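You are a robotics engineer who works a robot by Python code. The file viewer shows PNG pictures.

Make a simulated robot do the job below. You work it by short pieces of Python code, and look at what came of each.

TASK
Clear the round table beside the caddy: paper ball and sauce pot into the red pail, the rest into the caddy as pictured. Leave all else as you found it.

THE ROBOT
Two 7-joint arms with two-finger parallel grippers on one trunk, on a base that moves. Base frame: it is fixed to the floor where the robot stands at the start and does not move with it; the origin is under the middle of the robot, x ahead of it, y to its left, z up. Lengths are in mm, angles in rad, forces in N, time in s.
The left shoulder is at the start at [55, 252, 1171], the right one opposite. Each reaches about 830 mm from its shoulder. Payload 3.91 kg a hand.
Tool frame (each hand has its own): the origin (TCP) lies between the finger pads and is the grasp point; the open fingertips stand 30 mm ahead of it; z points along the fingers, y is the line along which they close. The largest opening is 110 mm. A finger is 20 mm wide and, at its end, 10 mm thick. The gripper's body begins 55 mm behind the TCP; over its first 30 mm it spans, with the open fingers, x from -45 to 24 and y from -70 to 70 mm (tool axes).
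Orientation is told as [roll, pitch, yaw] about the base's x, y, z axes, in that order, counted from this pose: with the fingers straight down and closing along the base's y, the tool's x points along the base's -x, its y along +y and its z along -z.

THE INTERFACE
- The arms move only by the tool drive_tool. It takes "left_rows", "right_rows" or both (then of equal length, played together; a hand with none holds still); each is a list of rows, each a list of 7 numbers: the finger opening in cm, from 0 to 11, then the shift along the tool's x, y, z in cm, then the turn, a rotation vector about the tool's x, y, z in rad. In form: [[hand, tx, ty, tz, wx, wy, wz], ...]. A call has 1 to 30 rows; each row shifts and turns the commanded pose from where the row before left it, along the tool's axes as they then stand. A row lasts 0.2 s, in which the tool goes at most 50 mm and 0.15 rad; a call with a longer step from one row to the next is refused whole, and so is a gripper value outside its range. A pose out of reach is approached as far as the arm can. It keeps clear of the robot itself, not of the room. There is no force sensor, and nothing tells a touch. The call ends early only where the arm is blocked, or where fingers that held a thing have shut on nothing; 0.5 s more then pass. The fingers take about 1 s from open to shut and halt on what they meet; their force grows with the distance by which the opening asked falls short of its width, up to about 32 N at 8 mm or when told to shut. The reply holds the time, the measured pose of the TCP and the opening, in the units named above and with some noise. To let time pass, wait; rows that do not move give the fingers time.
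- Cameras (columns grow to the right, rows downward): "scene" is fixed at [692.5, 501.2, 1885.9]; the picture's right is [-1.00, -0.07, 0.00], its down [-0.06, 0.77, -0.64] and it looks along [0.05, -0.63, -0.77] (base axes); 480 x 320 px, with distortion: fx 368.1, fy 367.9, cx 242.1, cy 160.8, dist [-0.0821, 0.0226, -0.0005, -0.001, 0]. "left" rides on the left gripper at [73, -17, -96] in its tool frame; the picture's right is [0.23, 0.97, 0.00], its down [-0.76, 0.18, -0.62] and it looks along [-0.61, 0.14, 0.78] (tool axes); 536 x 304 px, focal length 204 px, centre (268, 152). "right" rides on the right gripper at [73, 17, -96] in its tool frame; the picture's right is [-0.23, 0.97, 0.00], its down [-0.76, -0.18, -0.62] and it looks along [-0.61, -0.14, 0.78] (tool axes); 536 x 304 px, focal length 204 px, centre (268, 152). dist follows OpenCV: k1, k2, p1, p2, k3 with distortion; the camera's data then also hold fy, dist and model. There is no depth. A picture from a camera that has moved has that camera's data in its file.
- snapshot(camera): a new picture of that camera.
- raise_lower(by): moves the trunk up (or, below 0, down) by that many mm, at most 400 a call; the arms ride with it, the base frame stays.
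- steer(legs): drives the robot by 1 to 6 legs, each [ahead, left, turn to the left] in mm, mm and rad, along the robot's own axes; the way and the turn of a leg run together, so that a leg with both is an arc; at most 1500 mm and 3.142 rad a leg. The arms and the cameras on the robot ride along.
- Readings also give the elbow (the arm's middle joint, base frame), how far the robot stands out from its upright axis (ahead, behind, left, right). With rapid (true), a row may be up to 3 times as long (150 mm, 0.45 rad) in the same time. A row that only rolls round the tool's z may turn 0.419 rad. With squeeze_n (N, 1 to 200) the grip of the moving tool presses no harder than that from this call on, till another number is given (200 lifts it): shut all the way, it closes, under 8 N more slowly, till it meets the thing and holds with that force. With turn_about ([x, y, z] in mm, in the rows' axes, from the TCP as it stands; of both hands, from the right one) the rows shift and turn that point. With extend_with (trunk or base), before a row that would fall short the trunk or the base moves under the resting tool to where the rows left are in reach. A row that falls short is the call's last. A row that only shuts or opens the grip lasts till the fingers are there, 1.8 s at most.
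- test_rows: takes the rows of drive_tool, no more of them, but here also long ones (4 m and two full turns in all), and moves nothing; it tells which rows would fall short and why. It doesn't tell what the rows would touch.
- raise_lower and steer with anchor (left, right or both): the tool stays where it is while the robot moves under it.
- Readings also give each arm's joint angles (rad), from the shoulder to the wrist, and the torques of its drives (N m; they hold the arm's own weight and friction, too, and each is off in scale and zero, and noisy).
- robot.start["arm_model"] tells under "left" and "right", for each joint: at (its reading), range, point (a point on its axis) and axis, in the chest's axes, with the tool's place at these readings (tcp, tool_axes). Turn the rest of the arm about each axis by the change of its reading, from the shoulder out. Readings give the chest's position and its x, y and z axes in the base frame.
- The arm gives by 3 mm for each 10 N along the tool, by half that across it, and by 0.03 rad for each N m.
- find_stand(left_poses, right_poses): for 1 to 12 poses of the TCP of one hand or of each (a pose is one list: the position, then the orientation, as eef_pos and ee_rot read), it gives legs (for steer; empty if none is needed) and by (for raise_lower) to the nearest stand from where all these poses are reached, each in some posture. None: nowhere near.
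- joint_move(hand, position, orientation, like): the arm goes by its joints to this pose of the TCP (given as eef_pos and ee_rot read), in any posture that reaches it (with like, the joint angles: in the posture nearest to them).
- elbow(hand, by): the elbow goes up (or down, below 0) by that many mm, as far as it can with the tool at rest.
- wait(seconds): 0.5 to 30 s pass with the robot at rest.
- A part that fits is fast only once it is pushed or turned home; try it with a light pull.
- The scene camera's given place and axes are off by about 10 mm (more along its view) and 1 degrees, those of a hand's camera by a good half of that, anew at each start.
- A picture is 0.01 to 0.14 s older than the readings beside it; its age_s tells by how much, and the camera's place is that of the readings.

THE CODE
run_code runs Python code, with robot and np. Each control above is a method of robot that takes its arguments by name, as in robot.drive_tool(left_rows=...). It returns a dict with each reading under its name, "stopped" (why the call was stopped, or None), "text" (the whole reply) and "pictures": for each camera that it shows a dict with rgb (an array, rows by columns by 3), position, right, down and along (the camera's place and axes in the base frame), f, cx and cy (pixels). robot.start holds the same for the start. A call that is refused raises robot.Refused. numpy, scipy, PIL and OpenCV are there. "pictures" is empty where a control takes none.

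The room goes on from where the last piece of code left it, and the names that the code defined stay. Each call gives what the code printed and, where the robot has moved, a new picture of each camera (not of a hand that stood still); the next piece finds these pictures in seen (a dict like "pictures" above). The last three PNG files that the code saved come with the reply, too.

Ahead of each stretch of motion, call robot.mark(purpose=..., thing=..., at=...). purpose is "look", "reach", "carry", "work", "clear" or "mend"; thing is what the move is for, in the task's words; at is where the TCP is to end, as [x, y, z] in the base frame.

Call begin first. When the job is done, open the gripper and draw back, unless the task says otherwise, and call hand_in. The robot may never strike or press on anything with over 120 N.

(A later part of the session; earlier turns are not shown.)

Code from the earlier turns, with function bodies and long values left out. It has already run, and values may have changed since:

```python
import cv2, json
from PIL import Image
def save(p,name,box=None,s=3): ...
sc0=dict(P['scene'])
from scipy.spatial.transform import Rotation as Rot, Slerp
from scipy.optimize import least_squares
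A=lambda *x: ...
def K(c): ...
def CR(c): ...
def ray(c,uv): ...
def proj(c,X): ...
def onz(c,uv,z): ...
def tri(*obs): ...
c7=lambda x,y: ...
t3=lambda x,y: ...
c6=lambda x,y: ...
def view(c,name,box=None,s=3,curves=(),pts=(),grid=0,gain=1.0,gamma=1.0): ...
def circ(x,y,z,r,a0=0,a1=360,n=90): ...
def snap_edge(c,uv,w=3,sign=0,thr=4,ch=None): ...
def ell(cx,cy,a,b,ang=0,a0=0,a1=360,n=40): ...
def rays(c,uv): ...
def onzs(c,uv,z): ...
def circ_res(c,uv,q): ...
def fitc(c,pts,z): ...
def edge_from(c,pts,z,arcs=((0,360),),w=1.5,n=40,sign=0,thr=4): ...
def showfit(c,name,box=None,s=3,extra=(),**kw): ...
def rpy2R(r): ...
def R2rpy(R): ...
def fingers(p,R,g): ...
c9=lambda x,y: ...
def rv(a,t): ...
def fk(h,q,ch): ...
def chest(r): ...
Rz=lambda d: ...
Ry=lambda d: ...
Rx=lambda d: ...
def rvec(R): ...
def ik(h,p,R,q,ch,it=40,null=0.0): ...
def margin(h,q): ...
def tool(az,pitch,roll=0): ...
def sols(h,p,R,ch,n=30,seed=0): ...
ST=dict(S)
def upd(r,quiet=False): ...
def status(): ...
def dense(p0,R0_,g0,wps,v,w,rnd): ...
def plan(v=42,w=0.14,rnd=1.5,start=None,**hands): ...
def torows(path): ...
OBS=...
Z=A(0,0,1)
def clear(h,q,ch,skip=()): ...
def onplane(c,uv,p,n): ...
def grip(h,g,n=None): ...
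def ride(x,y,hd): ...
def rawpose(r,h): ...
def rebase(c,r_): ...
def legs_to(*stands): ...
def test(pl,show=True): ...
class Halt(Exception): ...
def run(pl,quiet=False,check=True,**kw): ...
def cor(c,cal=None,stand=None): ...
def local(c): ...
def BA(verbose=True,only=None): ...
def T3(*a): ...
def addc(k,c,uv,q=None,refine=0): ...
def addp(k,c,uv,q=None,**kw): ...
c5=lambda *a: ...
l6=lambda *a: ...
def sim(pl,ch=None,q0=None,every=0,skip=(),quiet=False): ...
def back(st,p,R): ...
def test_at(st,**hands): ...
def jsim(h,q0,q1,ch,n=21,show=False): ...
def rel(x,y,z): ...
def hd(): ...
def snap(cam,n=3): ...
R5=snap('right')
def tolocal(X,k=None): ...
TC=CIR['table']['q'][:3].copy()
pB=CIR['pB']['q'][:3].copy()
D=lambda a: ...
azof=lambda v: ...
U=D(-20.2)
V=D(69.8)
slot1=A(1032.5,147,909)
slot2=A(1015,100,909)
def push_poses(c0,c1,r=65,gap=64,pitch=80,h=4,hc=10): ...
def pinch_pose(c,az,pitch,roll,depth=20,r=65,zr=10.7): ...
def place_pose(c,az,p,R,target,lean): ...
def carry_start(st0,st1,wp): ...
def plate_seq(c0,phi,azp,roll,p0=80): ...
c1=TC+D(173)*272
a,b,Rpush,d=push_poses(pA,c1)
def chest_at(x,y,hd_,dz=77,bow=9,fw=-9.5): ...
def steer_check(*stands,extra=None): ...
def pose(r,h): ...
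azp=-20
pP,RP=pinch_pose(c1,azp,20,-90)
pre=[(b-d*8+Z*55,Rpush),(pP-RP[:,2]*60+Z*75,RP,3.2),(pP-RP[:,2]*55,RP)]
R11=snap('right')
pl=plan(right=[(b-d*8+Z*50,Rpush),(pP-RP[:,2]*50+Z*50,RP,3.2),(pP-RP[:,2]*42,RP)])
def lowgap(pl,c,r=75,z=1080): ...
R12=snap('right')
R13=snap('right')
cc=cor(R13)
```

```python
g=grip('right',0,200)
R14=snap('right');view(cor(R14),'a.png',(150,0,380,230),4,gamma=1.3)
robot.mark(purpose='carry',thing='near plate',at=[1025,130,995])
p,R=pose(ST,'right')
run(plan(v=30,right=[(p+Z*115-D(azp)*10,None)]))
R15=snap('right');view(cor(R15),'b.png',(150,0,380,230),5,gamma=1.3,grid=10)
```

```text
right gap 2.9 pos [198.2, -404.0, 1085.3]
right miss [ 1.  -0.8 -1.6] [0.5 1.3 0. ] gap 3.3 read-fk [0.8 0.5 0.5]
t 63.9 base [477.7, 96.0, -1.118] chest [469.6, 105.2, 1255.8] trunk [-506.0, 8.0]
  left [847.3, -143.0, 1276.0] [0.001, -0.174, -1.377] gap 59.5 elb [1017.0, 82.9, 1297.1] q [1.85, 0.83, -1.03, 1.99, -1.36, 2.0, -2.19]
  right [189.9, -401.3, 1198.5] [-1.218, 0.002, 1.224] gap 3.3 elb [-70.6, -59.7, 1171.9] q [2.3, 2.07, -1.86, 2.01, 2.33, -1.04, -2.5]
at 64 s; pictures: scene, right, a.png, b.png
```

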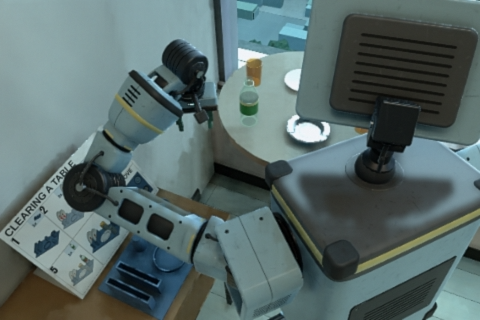

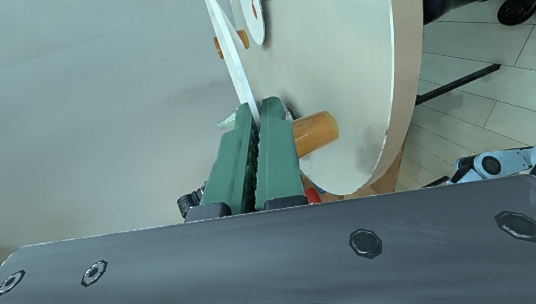

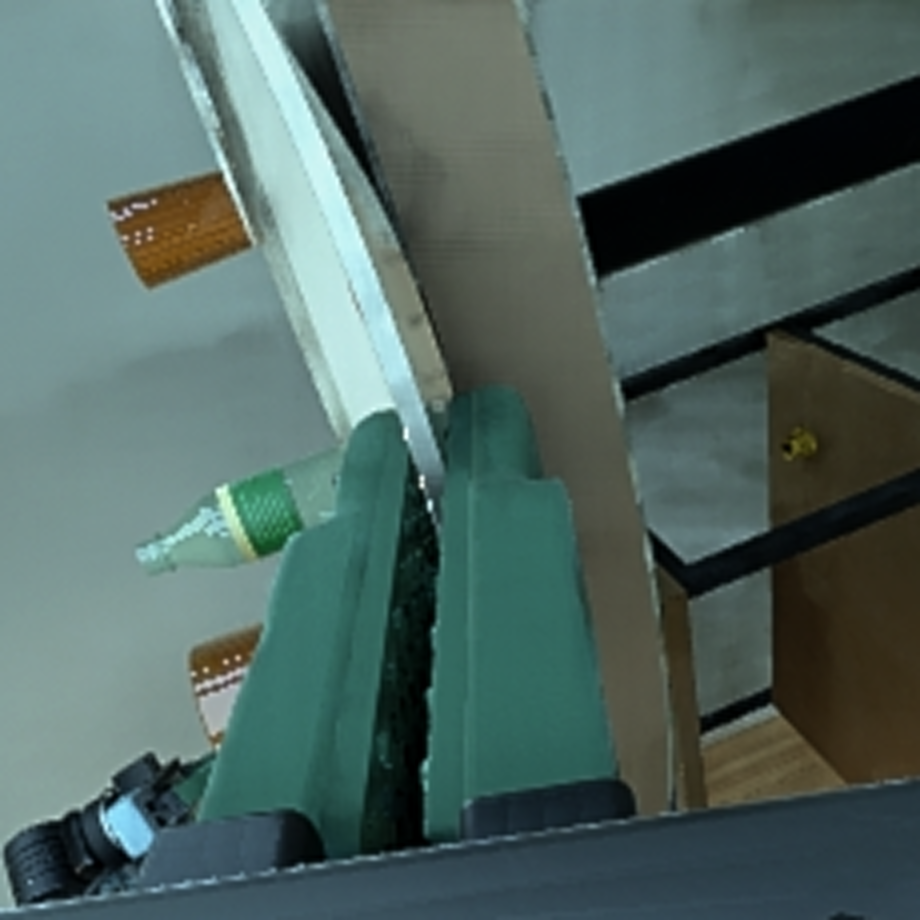

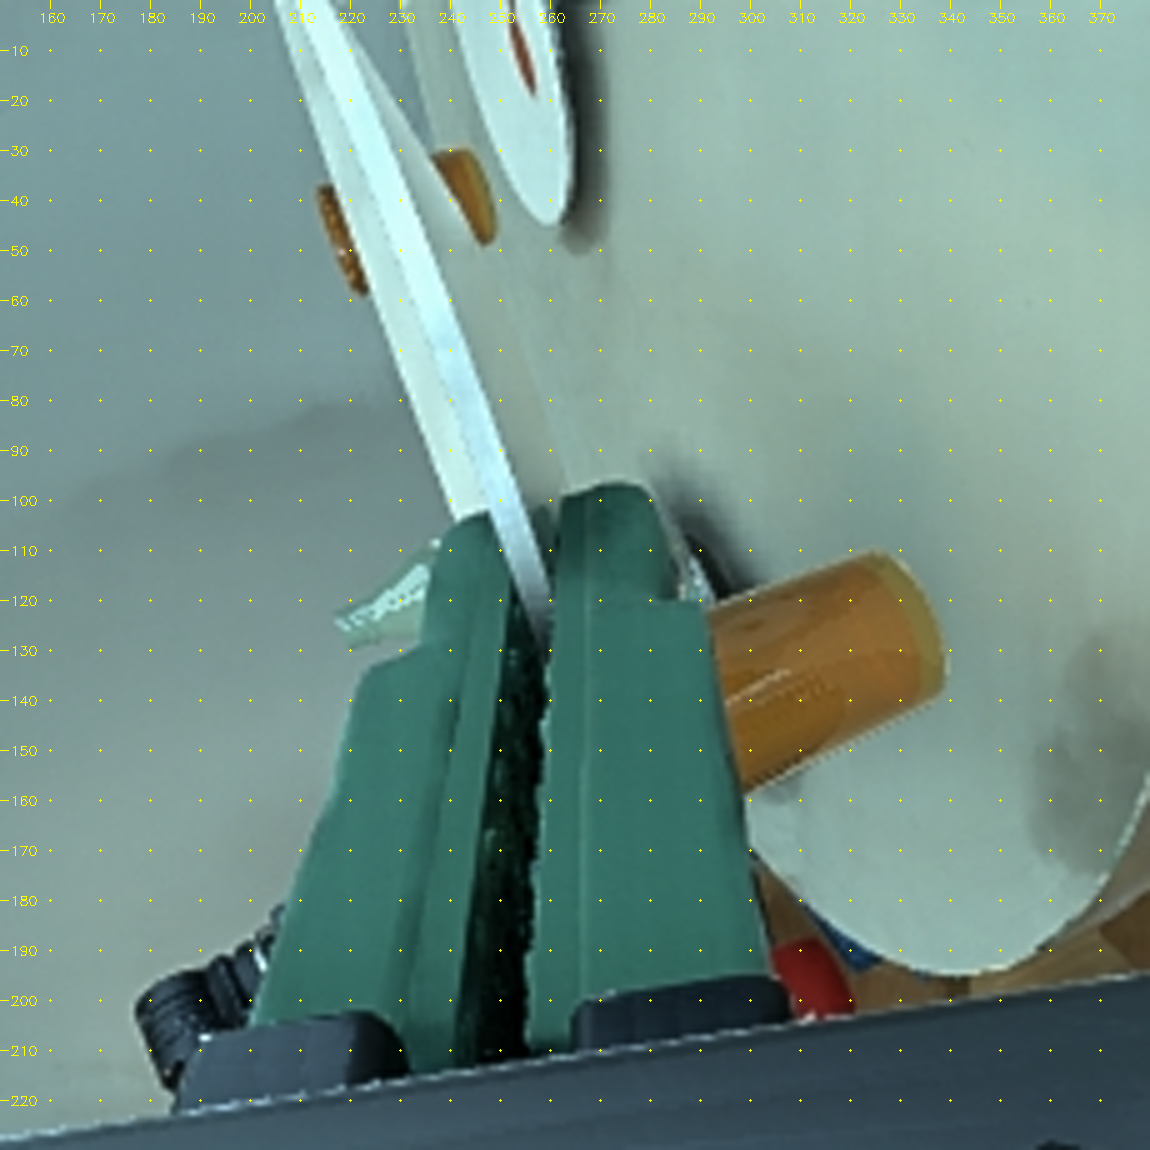

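```python
def toolcam(c):
    cc=local(c);p,R,g=c['tool'];d=dict(cc);d['position']=R.T@(cc['position']-p)
    for k in('right','down','along'):d[k]=R.T@cc[k]
    return d
def disc(c,n,r,a0=0,a1=360,N=120):
    n=n/np.linalg.norm(n);e=np.cross(n,A(0,0,1) if abs(n[2])<.9 else A(1,0,0));e/=np.linalg.norm(e);f=np.cross(n,e);t=np.radians(np.linspace(a0,a1,N))
    return c+r*(np.cos(t)[:,None]*e+np.sin(t)[:,None]*f)
def d2curve(uv,cv):
    a=cv[:-1];d=cv[1:]-a;out=[]
    for p in uv:
        t=np.clip(((p-a)*d).sum(1)/((d*d).sum(1)+1e-9),0,1);e=p-a-t[:,None]*d;i=np.argmin((e*e).sum(1))
        out.append(np.sign(d[i,0]*e[i,1]-d[i,1]*e[i,0])*np.linalg.norm(e[i]))
    return np.array(out)
def plate_tool(x):
    # x: tilt about tool x, twist about tool z, y of the rim's top at the grip, z of the rim, swing about y
    T=Rz(x[1])@Ry(x[4])@Rx(x[0]);n=T@A(0,-1,0);c=A(0,x[2],x[3])+T@A(0,0,65.2);return c,n
q5=lambda *a:np.array(a,float).reshape(-1,2)/5+A(150,0)
def fit_plate(c,top,low,x0=(18,0,-2,10,0)):
    tc=toolcam(c)
    def res(x):
        cc,n=plate_tool(x);return np.r_[d2curve(top,proj(tc,disc(cc,n,65.2))),d2curve(low,proj(tc,disc(cc-n*x[5],n,65.2))),(x[3]-10)/2,x[4]/2]
    f=least_squares(res,[*x0,3.5]);print(f.x,f.fun.round(1));return f.x
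xp=fit_plate(R15,q5(276,5,308,120,368,292,410,410,452,512, 305,5,365,170,432,360,488,510,510,580),q5(335,5,400,160,470,350,520,490,548,580))
cP,nP=plate_tool(xp)
view(toolcam(R15),'a.png',(150,0,380,230),4,curves=[disc(cP,nP,65.2),disc(cP-nP*xp[5],nP,65.2),disc(cP-nP*12,nP,36)])
def slot_pose(cP,nP,target,lean=85):
    a0=cP-A(0,0,10);a0-=nP*(a0@nP);a0/=np.linalg.norm(a0);F0=np.c_[a0,np.cross(nP,a0),nP]
    a=U*np.cos(np.radians(lean))-Z*np.sin(np.radians(lean));R=np.c_[a,np.cross(-V,a),-V]@F0.T
    return target-R@(cP-nP*6),R
pS,RS=slot_pose(cP,nP,slot1+Z*12);print(pS,RS)
st1=(530,220,-10)
ov=(rel(390,-130,1325),back(st1,pS,RS)[1]);print(ov[0])
pl=plan(right=[ov]);sim(pl,every=3);test(pl)
def objclear(path,X,skip=()):
    best=(1e9,'')
    for p,R,g in path:
        W=p+X@R.T
        for k,(ox,oy,r,z0,z1) in OBS.items():
            if k not in skip: best=min(best,(round(np.hypot(np.maximum(0,np.hypot(W[:,0]-ox,W[:,1]-oy)-r),np.maximum(0,np.maximum(W[:,2]-z1,z0-W[:,2]))).min()),k))
    return best
print(objclear(pl['right'],disc(cP,nP,66,N=24)))
```

```text
[16.458  0.51  -1.469  9.992  0.849  3.357] [ 0.1  0.7  0.2  0.1 -0.8  1.2  0.  -0.6  0.  -0.3 -0.3 -0.1 -0.1  0.3  0.1 -0.   0.4]
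[1023.65   142.348  995.898] [[-0.935  0.3    0.19 ]
 [ 0.339  0.912  0.232]
 [-0.104  0.281 -0.954]]
[ 531.418 -311.571 1325.   ]
    0 [ 189. -402. 1198.] [ 2.31  2.07 -1.86  2.02  2.32 -1.04 -2.49] [ -70.  -61. 1171.] (147, 'body/table') 0.0
    3 [ 228. -391. 1213.] [ 2.17  2.05 -1.72  2.21  2.12 -0.86 -1.94] [ -75.  -59. 1195.] (138, 'body/table') 0.0
    6 [ 281. -378. 1232.] [ 1.96  1.91 -1.44  2.4   1.75 -0.84 -1.03] [ -75.  -92. 1237.] (114, 'body/t1') 0.0
    9 [ 334. -364. 1252.] [ 1.92  1.63 -1.24  2.46  1.56 -1.15 -0.23] [ -45. -176. 1264.] (107, 'body/t1') 0.0
    12 [ 387. -350. 1271.] [ 1.98  1.29 -1.17  2.37  1.59 -1.49  0.35] [  22. -263. 1293.] (137, 'body/t1') 0.0
    15 [ 439. -336. 1291.] [ 2.06  1.01 -1.22  2.19  1.72 -1.65  0.82] [  96. -309. 1328.] (174, 'cam/t1') 0.0
    18 [ 492. -322. 1310.] [ 2.14  0.8  -1.29  1.98  1.88 -1.68  1.19] [ 157. -325. 1360.] (189, 'upper/t1') 0.0
    21 [ 531. -312. 1325.] [ 2.17  0.68 -1.34  1.82  2.   -1.66  1.43] [ 194. -328. 1378.] (183, 'upper/t1') 0.0
right rows 21 err 0.000 margin 0.06 q2min 0.68 clear (107, 'body/t1') q [ 2.17  0.68 -1.34  1.82  2.   -1.66  1.43] elb [ 194. -328. 1378.]
every row is in reach
(23, 't1')
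at 64 s; pictures: scene, a.png
```

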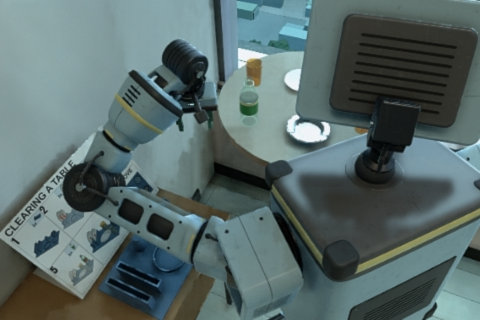

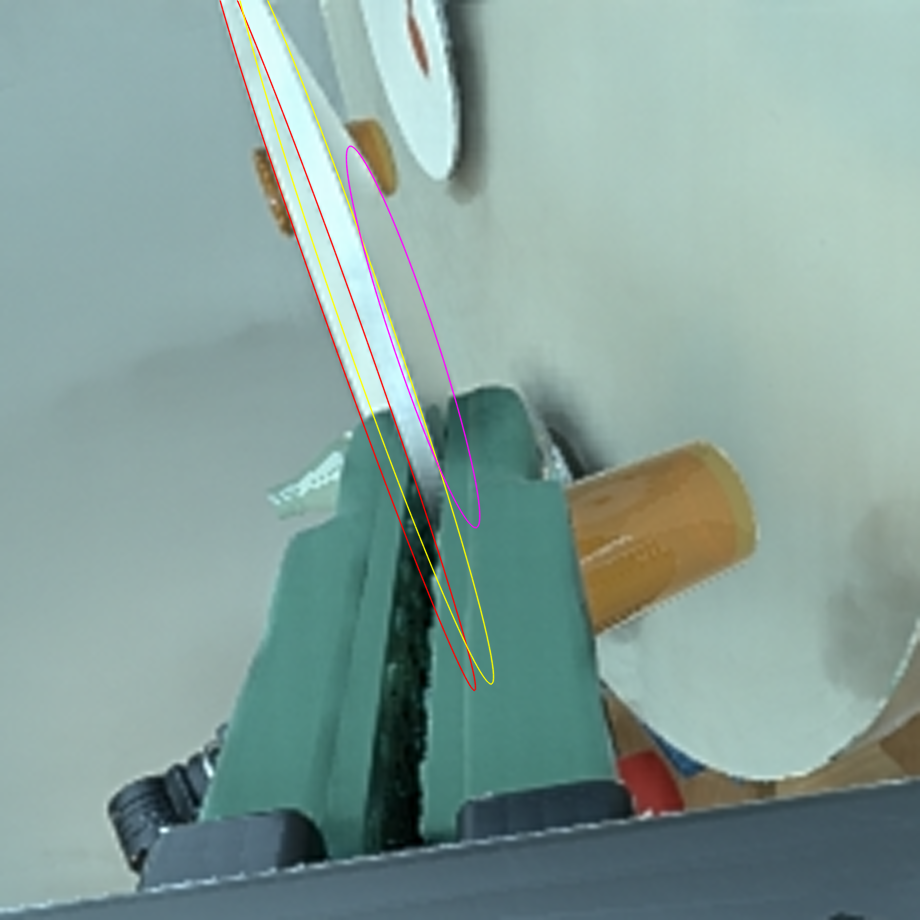

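```python
def mixR(Ra,Rb,s): return Ra@Rot.from_rotvec(s*Rot.from_matrix(Ra.T@Rb).as_rotvec()).as_matrix()
p,R=pose(ST,'right')
pl=plan(right=[(A(335,-385,1290),mixR(R,ov[1],0.45)),ov]);sim(pl);print(objclear(pl['right'],disc(cP,nP,66,N=24)))
run(pl)
L=steer_check(st1,extra={'right':disc(cP,nP,66,N=16)})
```

```text
right rows 21 err 0.000 margin 0.17 q2min 0.68 clear (127, 'body/t1') q [ 2.18  0.68 -1.35  1.82  2.   -1.65  1.42] elb [ 193. -327. 1380.]
(44, 't1')
right miss [1.5 1.2 0.2] [ 0.  -0.3  0. ] gap 3.0 read-fk [-0.2 -0.2  0.5]
t 68.6 base [477.6, 96.0, -1.118] chest [469.2, 105.9, 1256.3] trunk [-506.0, 8.0]
  left [847.1, -143.9, 1276.7] [0.001, -0.176, -1.377] gap 59.5 elb [1015.2, 84.3, 1296.7] q [1.85, 0.83, -1.03, 1.99, -1.36, 2.0, -2.19]
  right [532.7, -310.5, 1325.7] [0.291, -0.105, -1.293] gap 3.0 elb [197.1, -327.2, 1379.3] q [2.16, 0.67, -1.33, 1.82, 1.99, -1.66, 1.43]
[[-34.09, 135.52, 0.94]] {'left': (199, 'body/bottle'), 'left tips': (205, 'bottle'), 'right': (106, 'upper/bottle'), 'right tips': (27, 'bottle'), 'axis-table': 264, 'axis-side': 349}
at 69 s; pictures: scene, right
```

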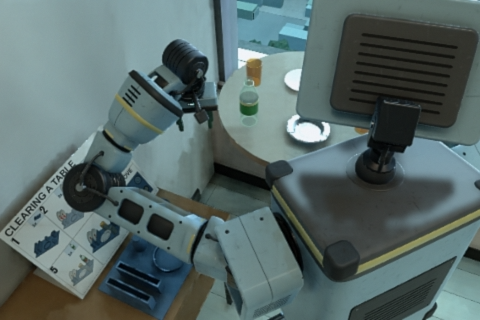

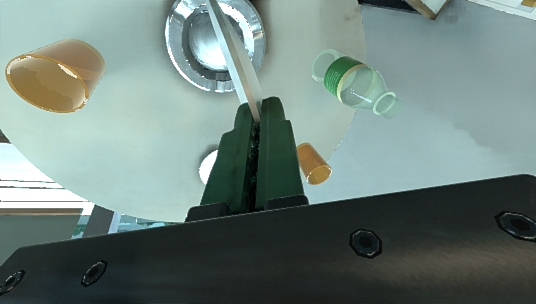

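```python
R16=snap('right')
st1=(515,245,-10);L=steer_check(st1,extra={'right':disc(cP,nP,66,N=16)})
if not test_at(st1,right=[(pS+Z*150,RS),(pS,RS)]): raise Halt
upd(robot.steer(legs=L),True)
pl=plan(right=[(pS+Z*160-U*10,RS),(pS+Z*78,None,None,0.7)]);sim(pl);run(pl)
R17=snap('right');L10=snap('left');S2=snap('scene',6)
def rect(c,a,b): return np.array([c+U*a*i+V*b*j for i,j in((1,1),(1,-1),(-1,-1),(-1,1),(1,1))])
def dn(P,n=12): return np.vstack([np.linspace(a,b,n) for a,b in zip(P,P[1:])])
def platecv():
    p,R=pose(ST,'right');return [p+disc(cP,nP,65.2)@R.T,p+disc(cP-nP*3.4,nP,65.2)@R.T]
cv=platecv()+[dn(rect(slot1,70.5,11.5)),dn(rect(slot2,70.5,11.5))]
view(cor(R17),'a.png',curves=cv,gamma=0.8);view(cor(L10),'b.png',curves=cv,gamma=0.8);view(cor(S2),'c.png',(40,160,220,320),7,curves=cv,gamma=0.7)
```

```text
[[-62.15, 146.86, 0.94]] {'left': (200, 'body/bottle'), 'left tips': (206, 'bottle'), 'right': (119, 'upper/bottle'), 'right tips': (34, 'bottle'), 'axis-table': 265, 'axis-side': 358}
every row is in reach
right rows 11 err 0.001 margin 0.35 q2min 0.30 clear (125, 'upper/bottle') q [ 1.74  0.3  -1.59  1.43  1.58 -1.25  1.27] elb [ 780. -130. 1259.]
right miss [ 0.6 -0.5  1. ] [ 0.  -0.2  0.2] gap 2.9 read-fk [ 1.  -1.2  0.7]
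t 74.3 base [513.8, 251.4, -0.191] chest [502.6, 252.7, 1256.9] trunk [-507.0, 7.0]
  left [931.0, 402.0, 1275.0] [0.0, -0.176, -0.457] gap 59.5 elb [851.2, 671.1, 1299.7] q [1.85, 0.83, -1.03, 1.99, -1.36, 2.0, -2.19]
  right [1025.2, 140.7, 1075.6] [0.289, -0.108, -0.346] gap 2.9 elb [779.5, -132.5, 1259.9] q [1.74, 0.3, -1.59, 1.43, 1.57, -1.25, 1.27]
at 74 s; pictures: scene, right, left, a.png, b.png, c.png
```

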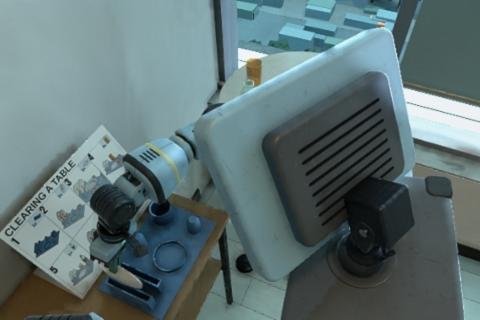

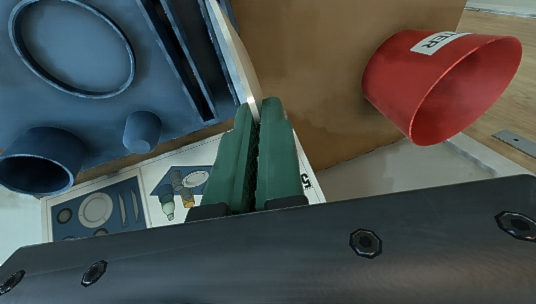

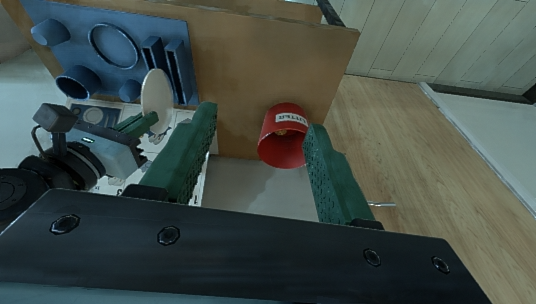

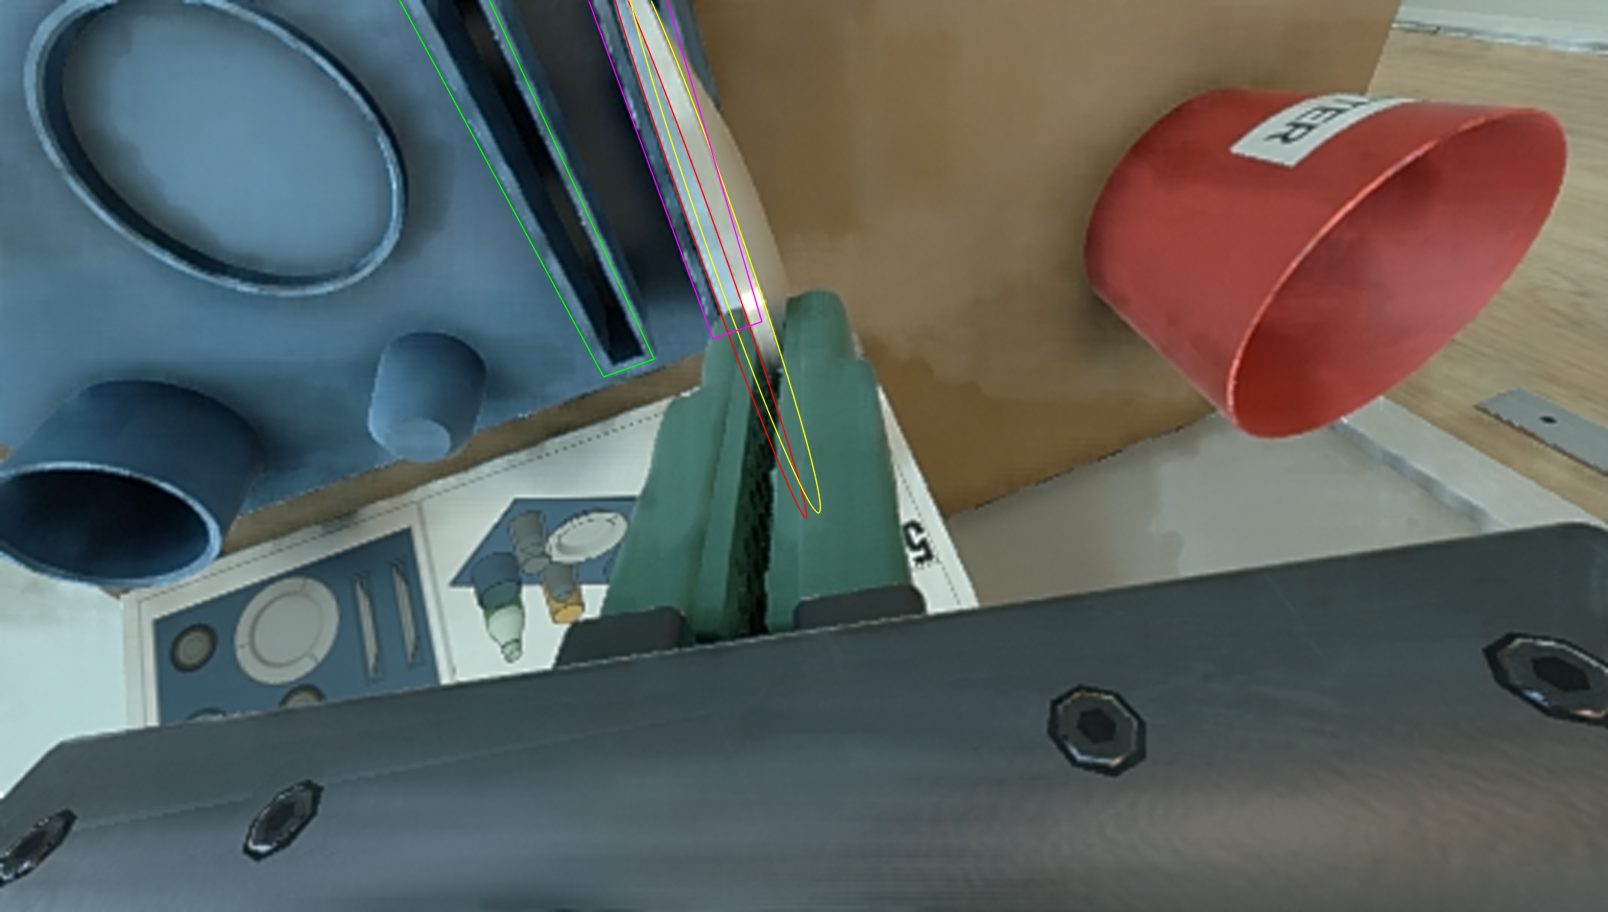

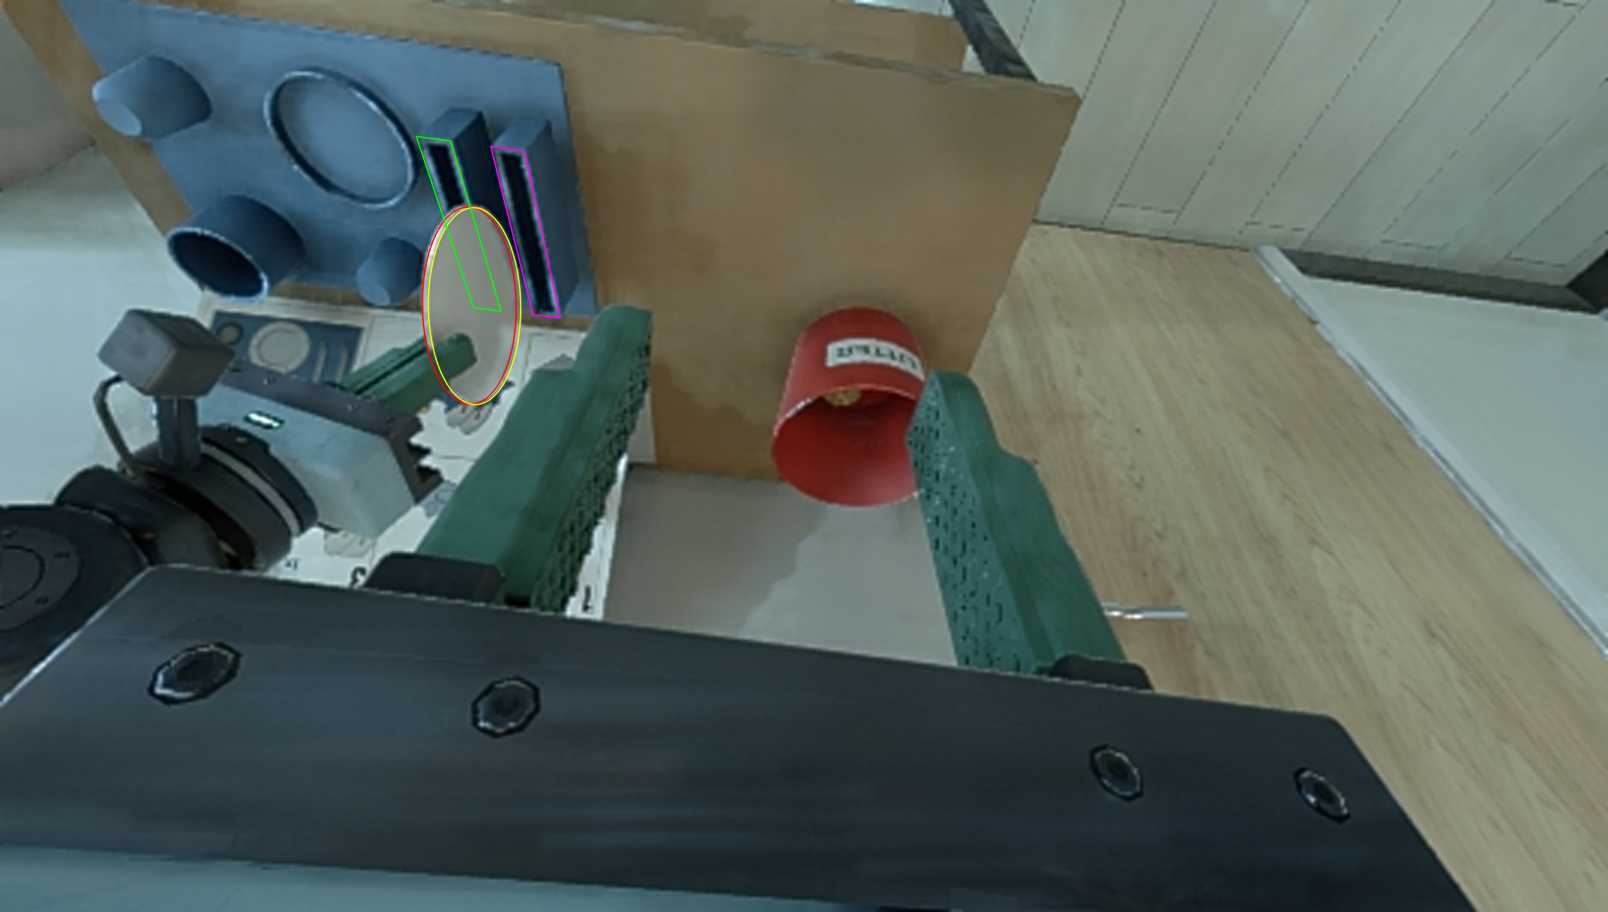

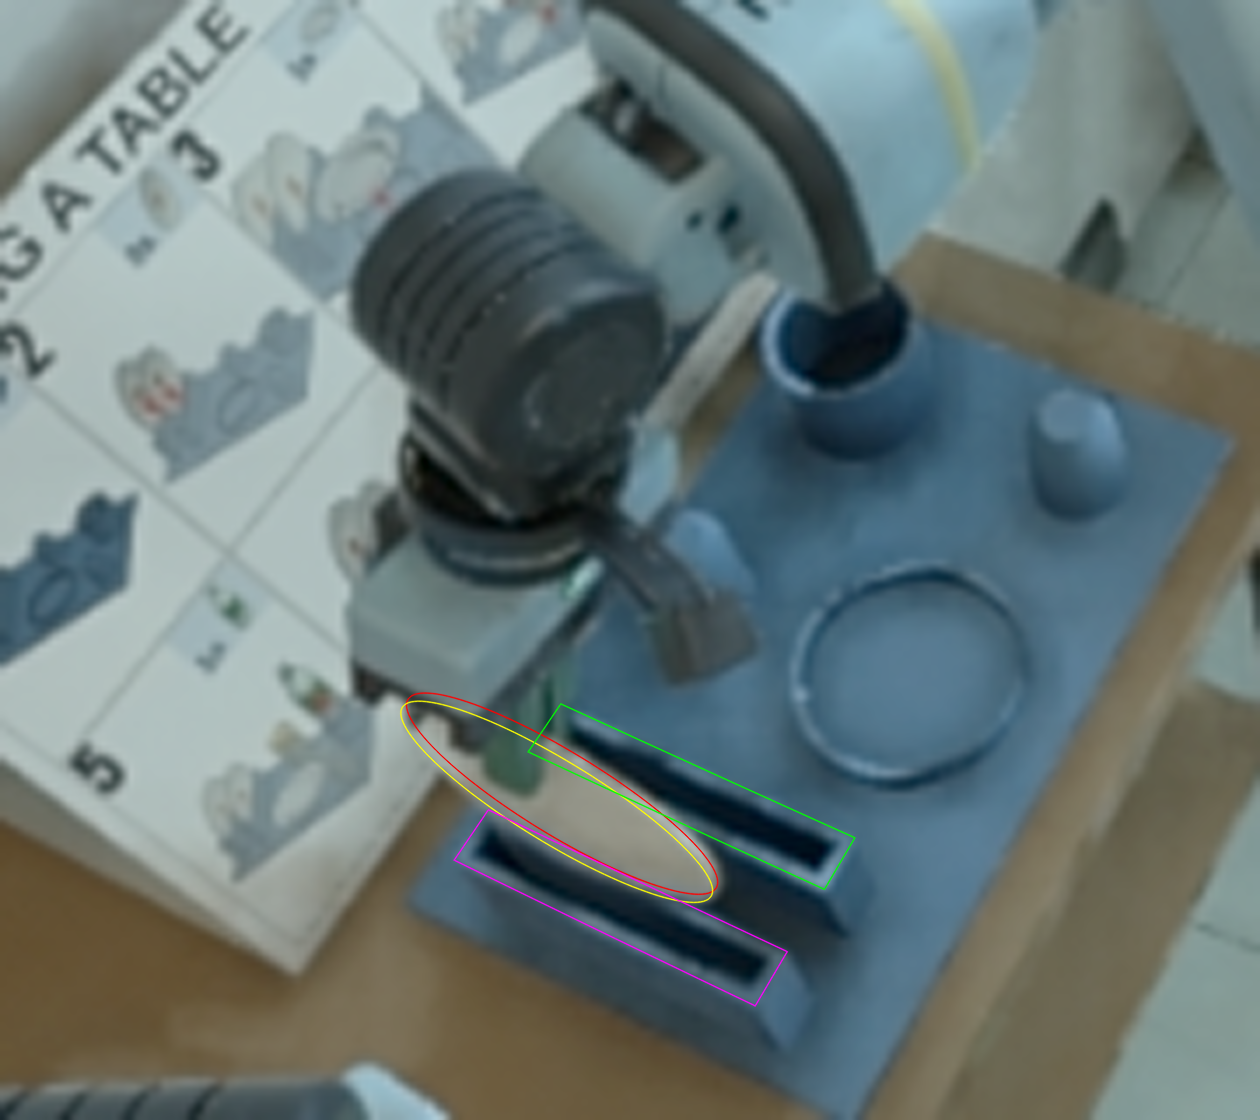

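```python
view(cor(L10),'a.png',(125,35,205,140),11,grid=5,gamma=0.8)
view(cor(R17),'b.png',(125,0,270,135),9,grid=5,gamma=0.7)
def uvz(X,o=slot1): return np.array([(np.array(X)-o)@e for e in(U,V,Z)]).T.round(1)
def topview(c,name,o,ur,vr,z,s=8,gamma=0.7,marks=()):
    us=np.arange(ur[1],ur[0],-1/s);vs=np.arange(vr[1],vr[0],-1/s);X=A(o[0],o[1],z)+us[:,None,None]*U+vs[None,:,None]*V
    q=proj(c,X.reshape(-1,3)).reshape(len(us),len(vs),2).astype(np.float32)-.5
    im=cv2.remap(np.asarray(c['rgb']),q[...,0],q[...,1],cv2.INTER_CUBIC);im=(255*(im/255.)**gamma).astype(np.uint8)
    for u in range(int(np.ceil(ur[0]/10))*10,ur[1],10):
        for v in range(int(np.ceil(vr[0]/10))*10,vr[1],10): cv2.circle(im,(int((vr[1]-v)*s),int((ur[1]-u)*s)),2 if u==0 or v==0 else 1,(255,0,0) if u==0 or v==0 else(255,255,0),-1)
    if name: Image.fromarray(im).save(name)
    return im
Image.fromarray(np.hstack([topview(cor(c),None,slot1,(-80,80),(-65,20),909,6) for c in(L10,R17,R5,sc0)])).save('c.png')
p,R=pose(ST,'right');print(uvz(p+R@(cP-nP*6)),R@nP,uvz(R17['tool'][0]+R17['tool'][1]@(cP-nP*6)))
```

```text
[ 0.9 -0.1 91.1] [-0.343 -0.939 -0.002] [ 0.9 -0.1 91.1]
at 74 s; pictures: a.png, b.png
```

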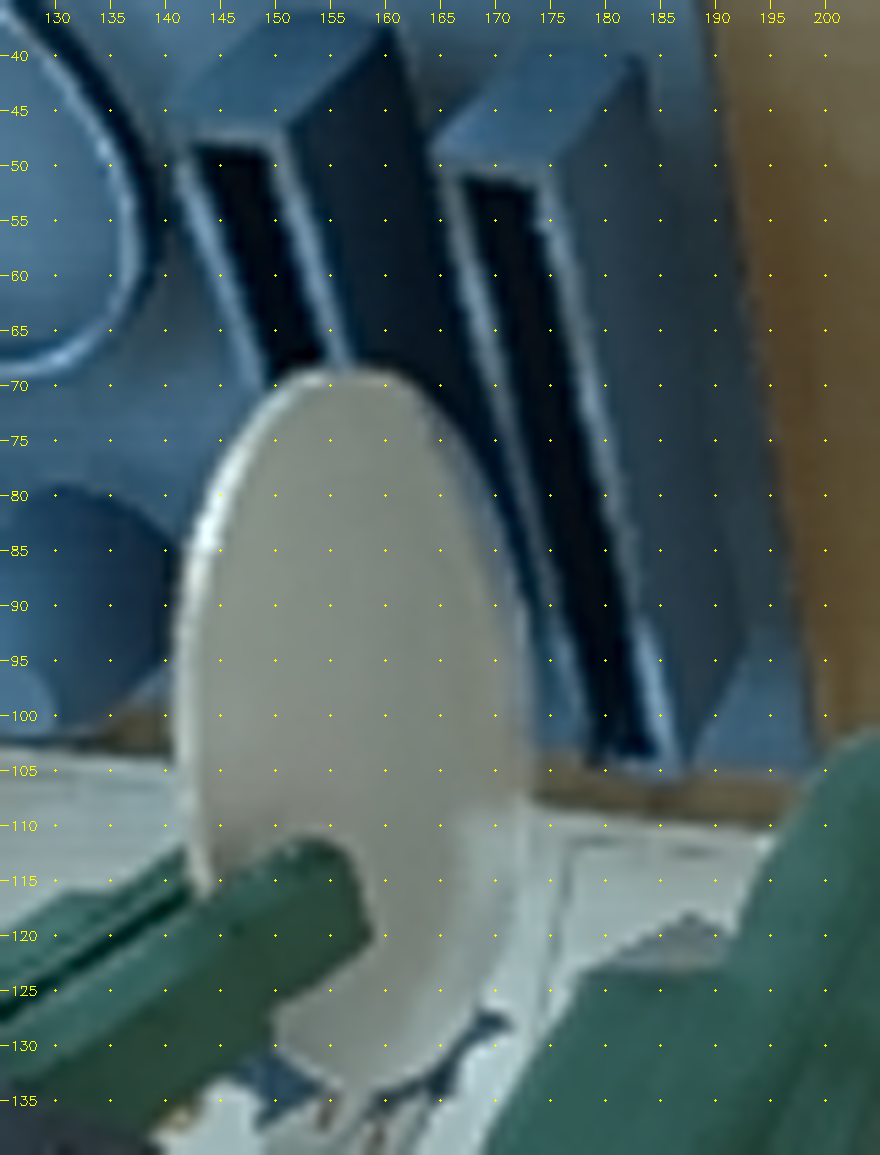

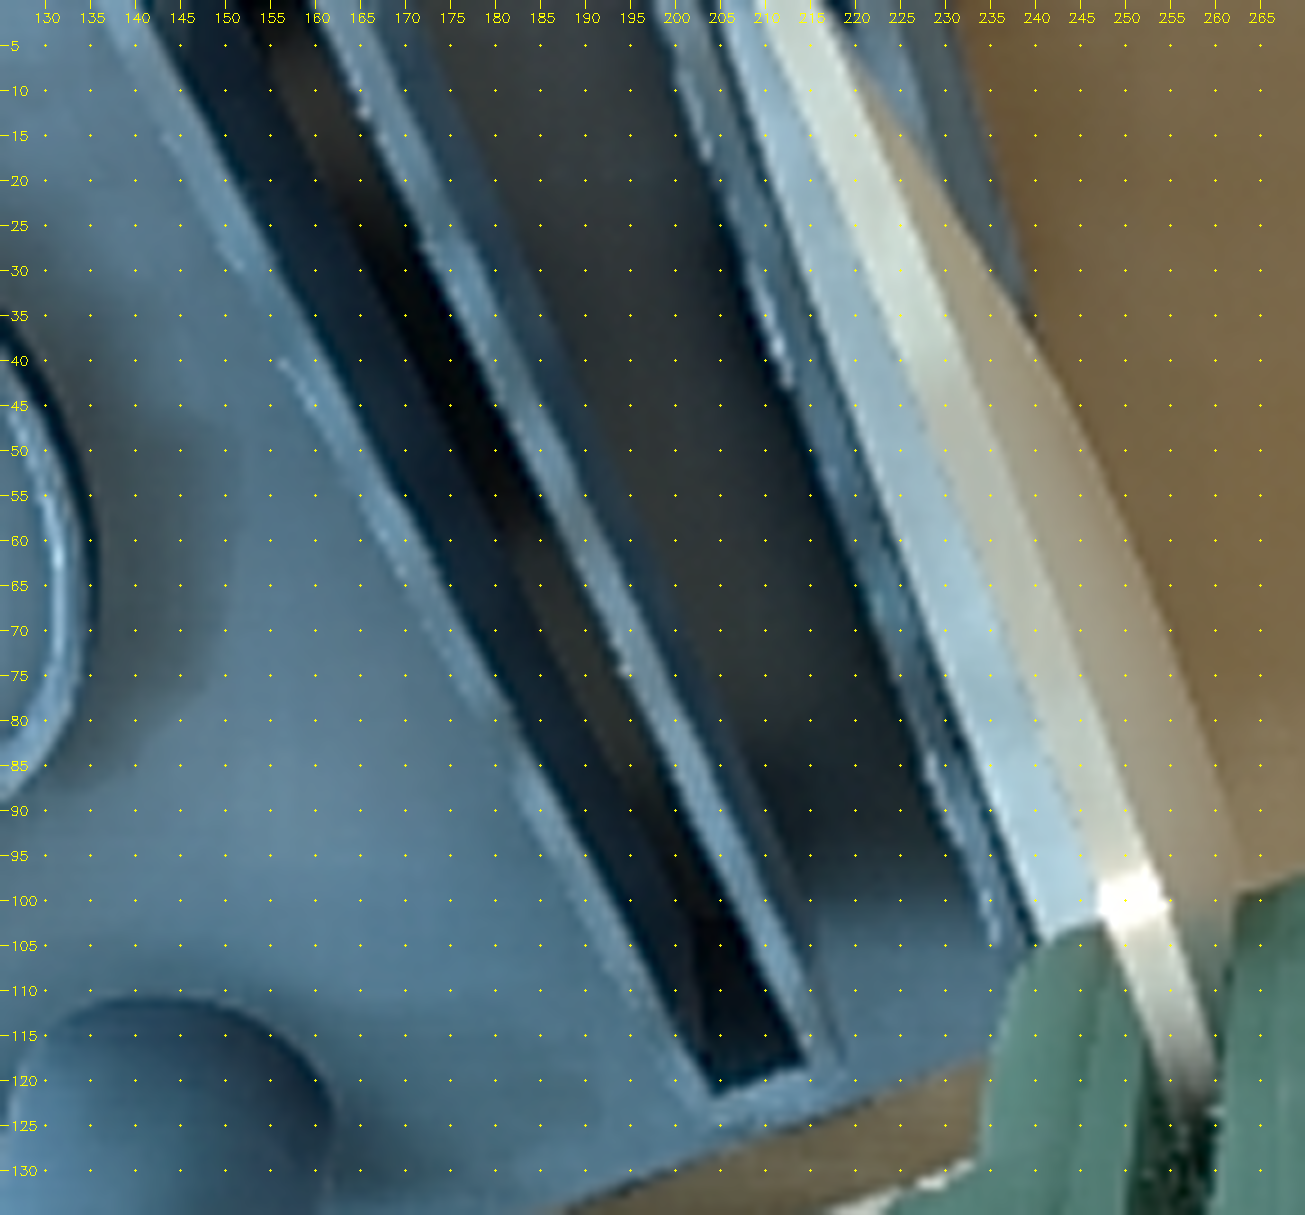

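```python
l11=lambda *a:np.array(a,float).reshape(-1,2)/11+A(125,35);r9=lambda *a:np.array(a,float).reshape(-1,2)/9+A(125,0)
for z in(907,909):
    print(z,'L slot1',uvz(onzs(cor(L10),l11(455,171,532,183,657,760,590,752),z))[:,:2].tolist(),'slot2',uvz(onzs(cor(L10),l11(189,139,266,149,328,366),z))[:,:2].tolist())
    print(z,'R slot2',uvz(onzs(cor(R17),r9(149,2,430,560,713,1098,808,1063,565,530,321,2),z))[:,:2].tolist(),'slot1',uvz(onzs(cor(R17),r9(700,2,862,470,1018,935),z))[:,:2].tolist())
    print(z,'S',uvz(onzs(cor(sc0),[c9(*p) for p in[(178,838),(160,875),(517,1045),(535,1008),(271,702),(252,737),(607,899),(625,863)]],z))[:,:2].tolist())
# plate outline in the left picture
uv=l11(345,364,235,440,172,700,205,895,440,410,515,590,533,760,380,1092)
p,R=pose(ST,'right')
def res(x):
    X=np.vstack([p+disc(cP,nP,65.2)@R.T,p+disc(cP-nP*3.4,nP,65.2)@R.T])+U*x[0]+V*x[1];h=cv2.convexHull(proj(cor(L10),X).astype(np.float32))[:,0]
    return d2curve(uv,np.r_[h,h[:1]].astype(float))
f=least_squares(res,[0,0],diff_step=None,x_scale=1,jac=lambda x:np.c_[(res(x+A(.3,0))-res(x-A(.3,0)))/.6,(res(x+A(0,.3))-res(x-A(0,.3)))/.6]);print('plate offset seen by left',f.x,f.fun)
```

```text
907 L slot1 [[-66.7, -7.5], [-66.4, 6.9], [66.7, 6.5], [66.5, -9.0]] slot2 [[-66.2, -57.2], [-66.2, -42.9], [-23.2, -43.6]]
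907 R slot2 [[-63.5, -55.8], [-10.2, -56.7], [67.9, -56.4], [67.6, -41.8], [-8.8, -41.1], [-59.9, -40.9]] slot1 [[-51.6, -5.9], [-5.1, -6.0], [59.4, -6.9]]
907 S [[67.3, -6.1], [65.3, 6.2], [-64.8, 5.6], [-63.7, -6.2], [67.0, -55.9], [65.7, -43.5], [-65.8, -44.1], [-64.9, -56.2]]
909 L slot1 [[-67.6, -6.5], [-67.3, 7.8], [65.1, 7.3], [65.0, -8.1]] slot2 [[-67.2, -56.0], [-67.2, -41.8], [-24.3, -42.5]]
909 R slot2 [[-63.6, -55.5], [-10.7, -56.3], [66.8, -56.0], [66.5, -41.6], [-9.3, -40.9], [-60.0, -40.7]] slot1 [[-51.7, -5.9], [-5.7, -6.1], [58.3, -6.9]]
909 S [[66.3, -5.6], [64.3, 6.6], [-65.6, 6.0], [-64.5, -5.7], [66.0, -55.4], [64.6, -43.0], [-66.6, -43.6], [-65.6, -55.7]]
plate offset seen by left [-1.916  0.601] [-0.04  -0.123 -0.134  0.843  0.142  0.482  0.155 -0.118]
at 74 s; pictures: none, as the robot has not moved
```

```python
p,R=pose(ST,'right');tq0=np.array(ST['right_joint torques'])
run(plan(v=14,right=[(p+V*0.7-Z*18,Rz(-0.3)@R),(p+V*0.7-Z*79,None)]))
print(np.array(ST['right_joint torques'])-tq0)
R18=snap('right');L11=snap('left');S3=snap('scene',6)
cv=platecv()+[dn(rect(slot1,70.5,11.5)),dn(rect(slot2,70.5,11.5))]
view(cor(R18),'a.png',curves=cv,gamma=0.8,s=2);view(cor(L11),'b.png',(100,15,230,140),8,curves=cv,gamma=0.8);view(cor(S3),'c.png',(40,160,220,320),5,curves=cv,gamma=0.7)
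p,R=pose(ST,'right');print(uvz(p+R@(cP-nP*6)))
```

```text
right miss [-1.  -0.3 -1.2] [-0.1 -0.1 -0.2] gap 2.9 read-fk [ 0.4 -1.   0.1]
t 76.3 base [513.8, 251.4, -0.191] chest [503.4, 252.6, 1256.3] trunk [-507.0, 7.0]
  left [931.2, 402.0, 1274.8] [0.0, -0.176, -0.457] gap 59.5 elb [854.1, 672.7, 1300.4] q [1.85, 0.83, -1.03, 1.99, -1.36, 2.0, -2.19]
  right [1023.9, 141.2, 994.9] [0.286, -0.108, -0.354] gap 2.9 elb [781.0, -128.9, 1220.0] q [1.63, 0.29, -1.66, 1.41, 1.48, -1.13, 1.28]
[ 0.17 -0.3  -0.53  1.06 -0.13  0.04  0.05]
[ 0.3 -0.1 10.9]
at 76 s; pictures: scene, right, a.png, b.png, c.png
```

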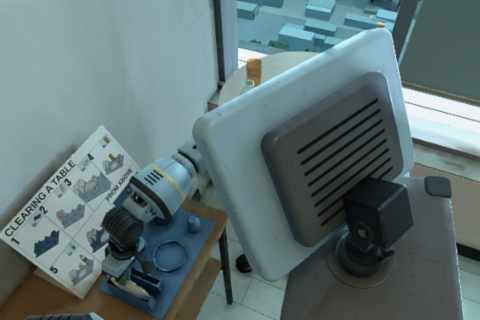

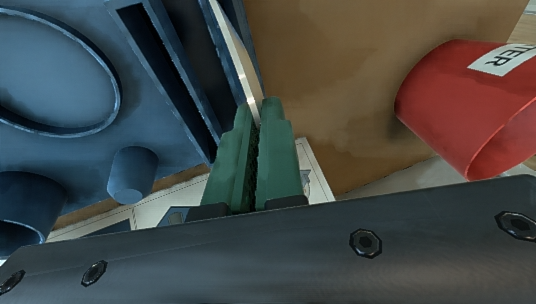

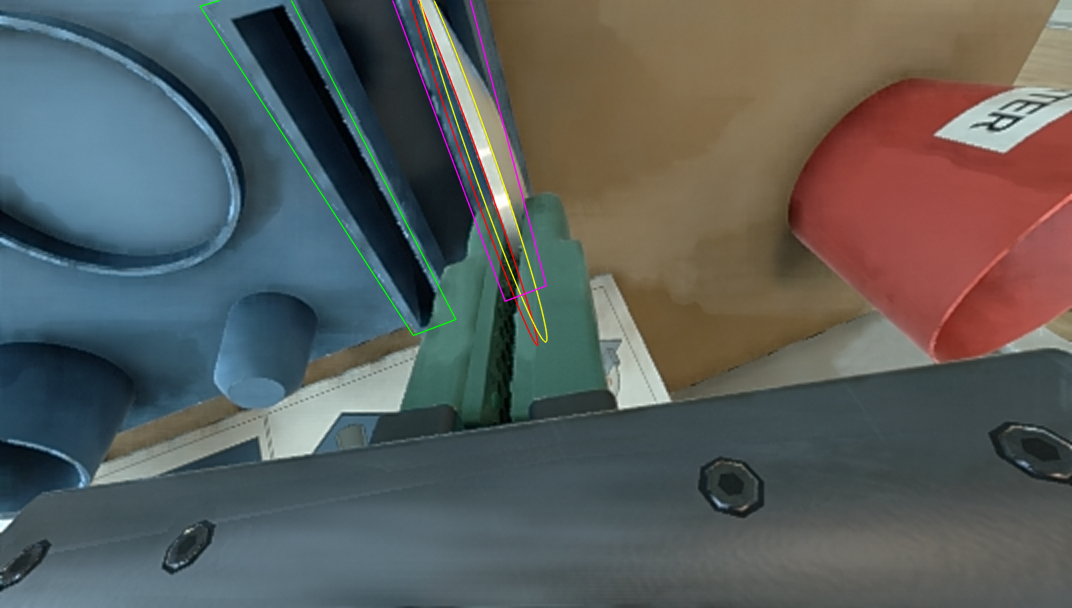

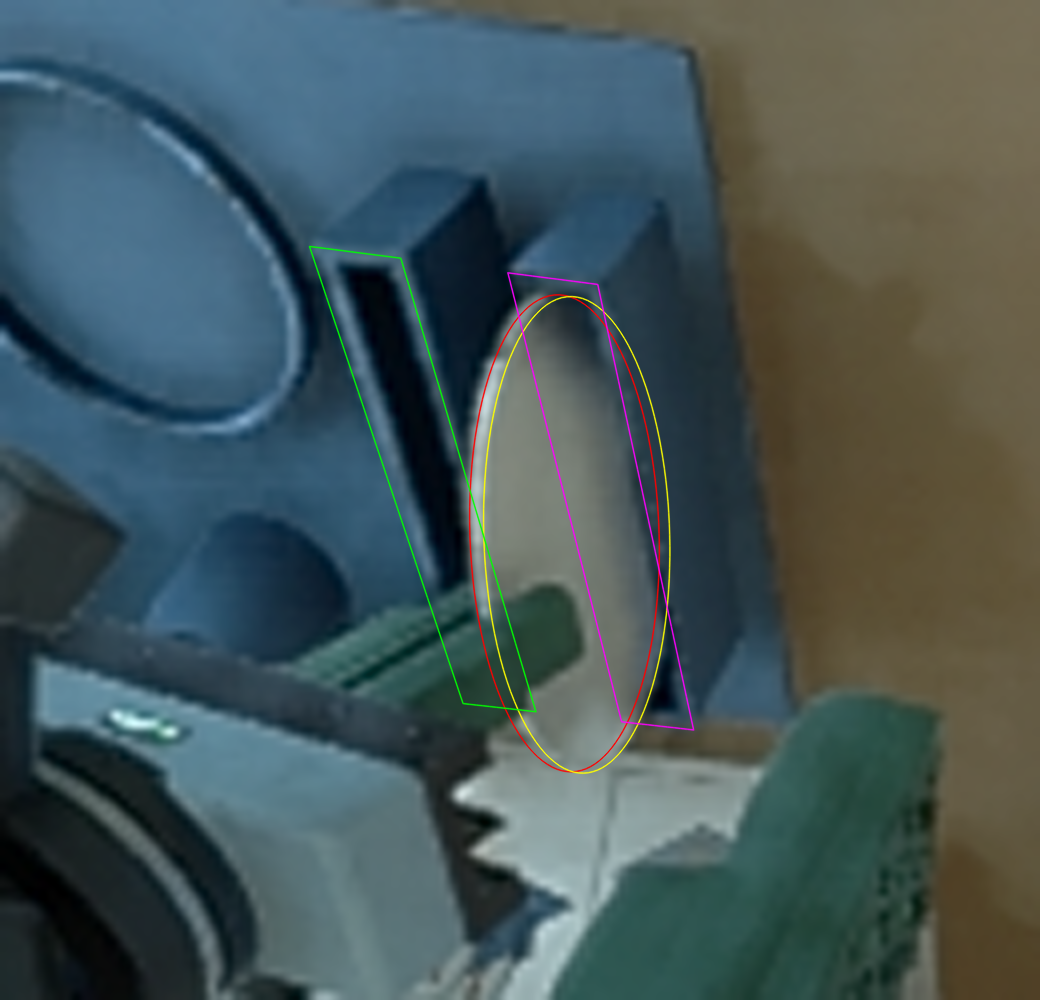

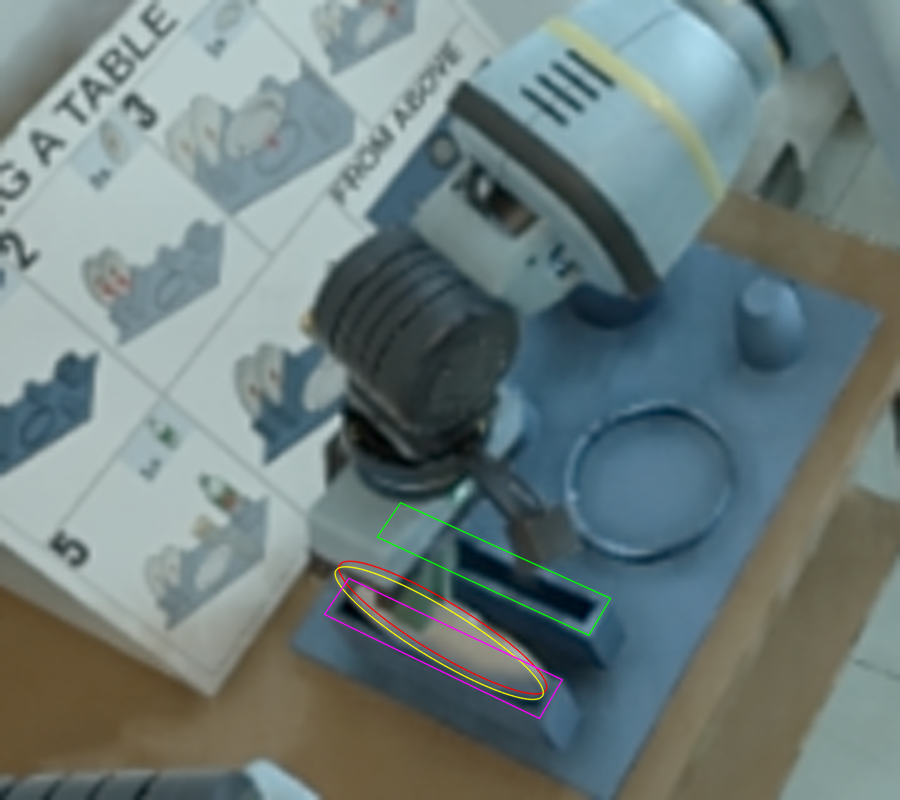

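```python
stP=(478,88,-63)
aB,_,RaB,dB=push_poses(pB,c1,pitch=64);_,bB,RbB,_=push_poses(pB,c1,pitch=80)
p,R=pose(ST,'right');ridep=back(stP,A(500,-370,1300),tool(-32,72));print(ridep[0])
robot.mark(purpose='clear',thing='near plate',at=ridep[0].round().tolist())
grip('right',2.4)
pl=plan(right=[(p-R[:,2]*50,None,None,0.7),(*ridep,6.4)]);sim(pl);run(pl,True)
L12=snap('left');view(L12,'a.png',(100,15,230,140),6,gamma=0.8)
robot.mark(purpose='reach',thing='far plate',at=(aB-dB*13).round().tolist())
L=steer_check(stP)
if not test_at(stP,right=[(aB-dB*14+Z*100,RaB),(aB-dB*14,RaB),(bB,RbB)]): raise Halt
upd(robot.steer(legs=L),True)
pl=plan(right=[(aB-dB*10+Z*110,RaB),(aB-dB*14+Z*50,RaB)]);sim(pl);run(pl)
R19=snap('right');showfit(R19,'b.png',extra=fingers(aB-dB*13,RaB,64))
```

```text
[ 888.514  -12.867 1300.   ]
right gap 24.1 pos [1023.9, 141.2, 995.0]
right rows 11 err 0.001 margin 0.33 q2min 0.29 clear (80, 'upper/bottle') q [ 2.14  0.8  -1.37  1.88  1.83 -1.68  0.61] elb [ 658. -256. 1360.]
right miss [ 3.6 -0.4  2. ] [0.1 0.2 0.2] gap 65.3 read-fk [ 0.4 -0.8  0.2]
[[72.13, -157.44, -0.91]] {'left': (188, 'body/bottle'), 'left tips': (190, 'bottle'), 'right': (110, 'upper/bottle'), 'right tips': (56, 'bottle'), 'axis-table': 254, 'axis-side': 356}
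every row is in reach
right rows 10 err 0.000 margin 0.34 q2min 0.41 clear (73, 'upper/t1') q [ 1.8   0.42 -1.47  0.92  1.61 -1.27 -0.16] elb [ 299. -362. 1281.]
right miss [-0.5  0.3 -0.7] [-0.1  0.  -0.1] gap 65.3 read-fk [-0.1 -0.8 -0.4]
t 85.2 base [477.4, 86.8, -1.115] chest [473.1, 97.5, 1256.6] trunk [-507.0, 7.0]
  left [850.1, -153.1, 1276.3] [0.0, -0.174, -1.377] gap 59.5 elb [1014.6, 75.0, 1300.4] q [1.85, 0.83, -1.03, 1.99, -1.36, 2.0, -2.19]
  right [606.6, -596.6, 1152.1] [-0.001, -0.454, -0.454] gap 65.3 elb [296.7, -365.9, 1278.4] q [1.79, 0.42, -1.45, 0.93, 1.6, -1.28, -0.15]
at 85 s; pictures: scene, right, left, a.png, b.png
```

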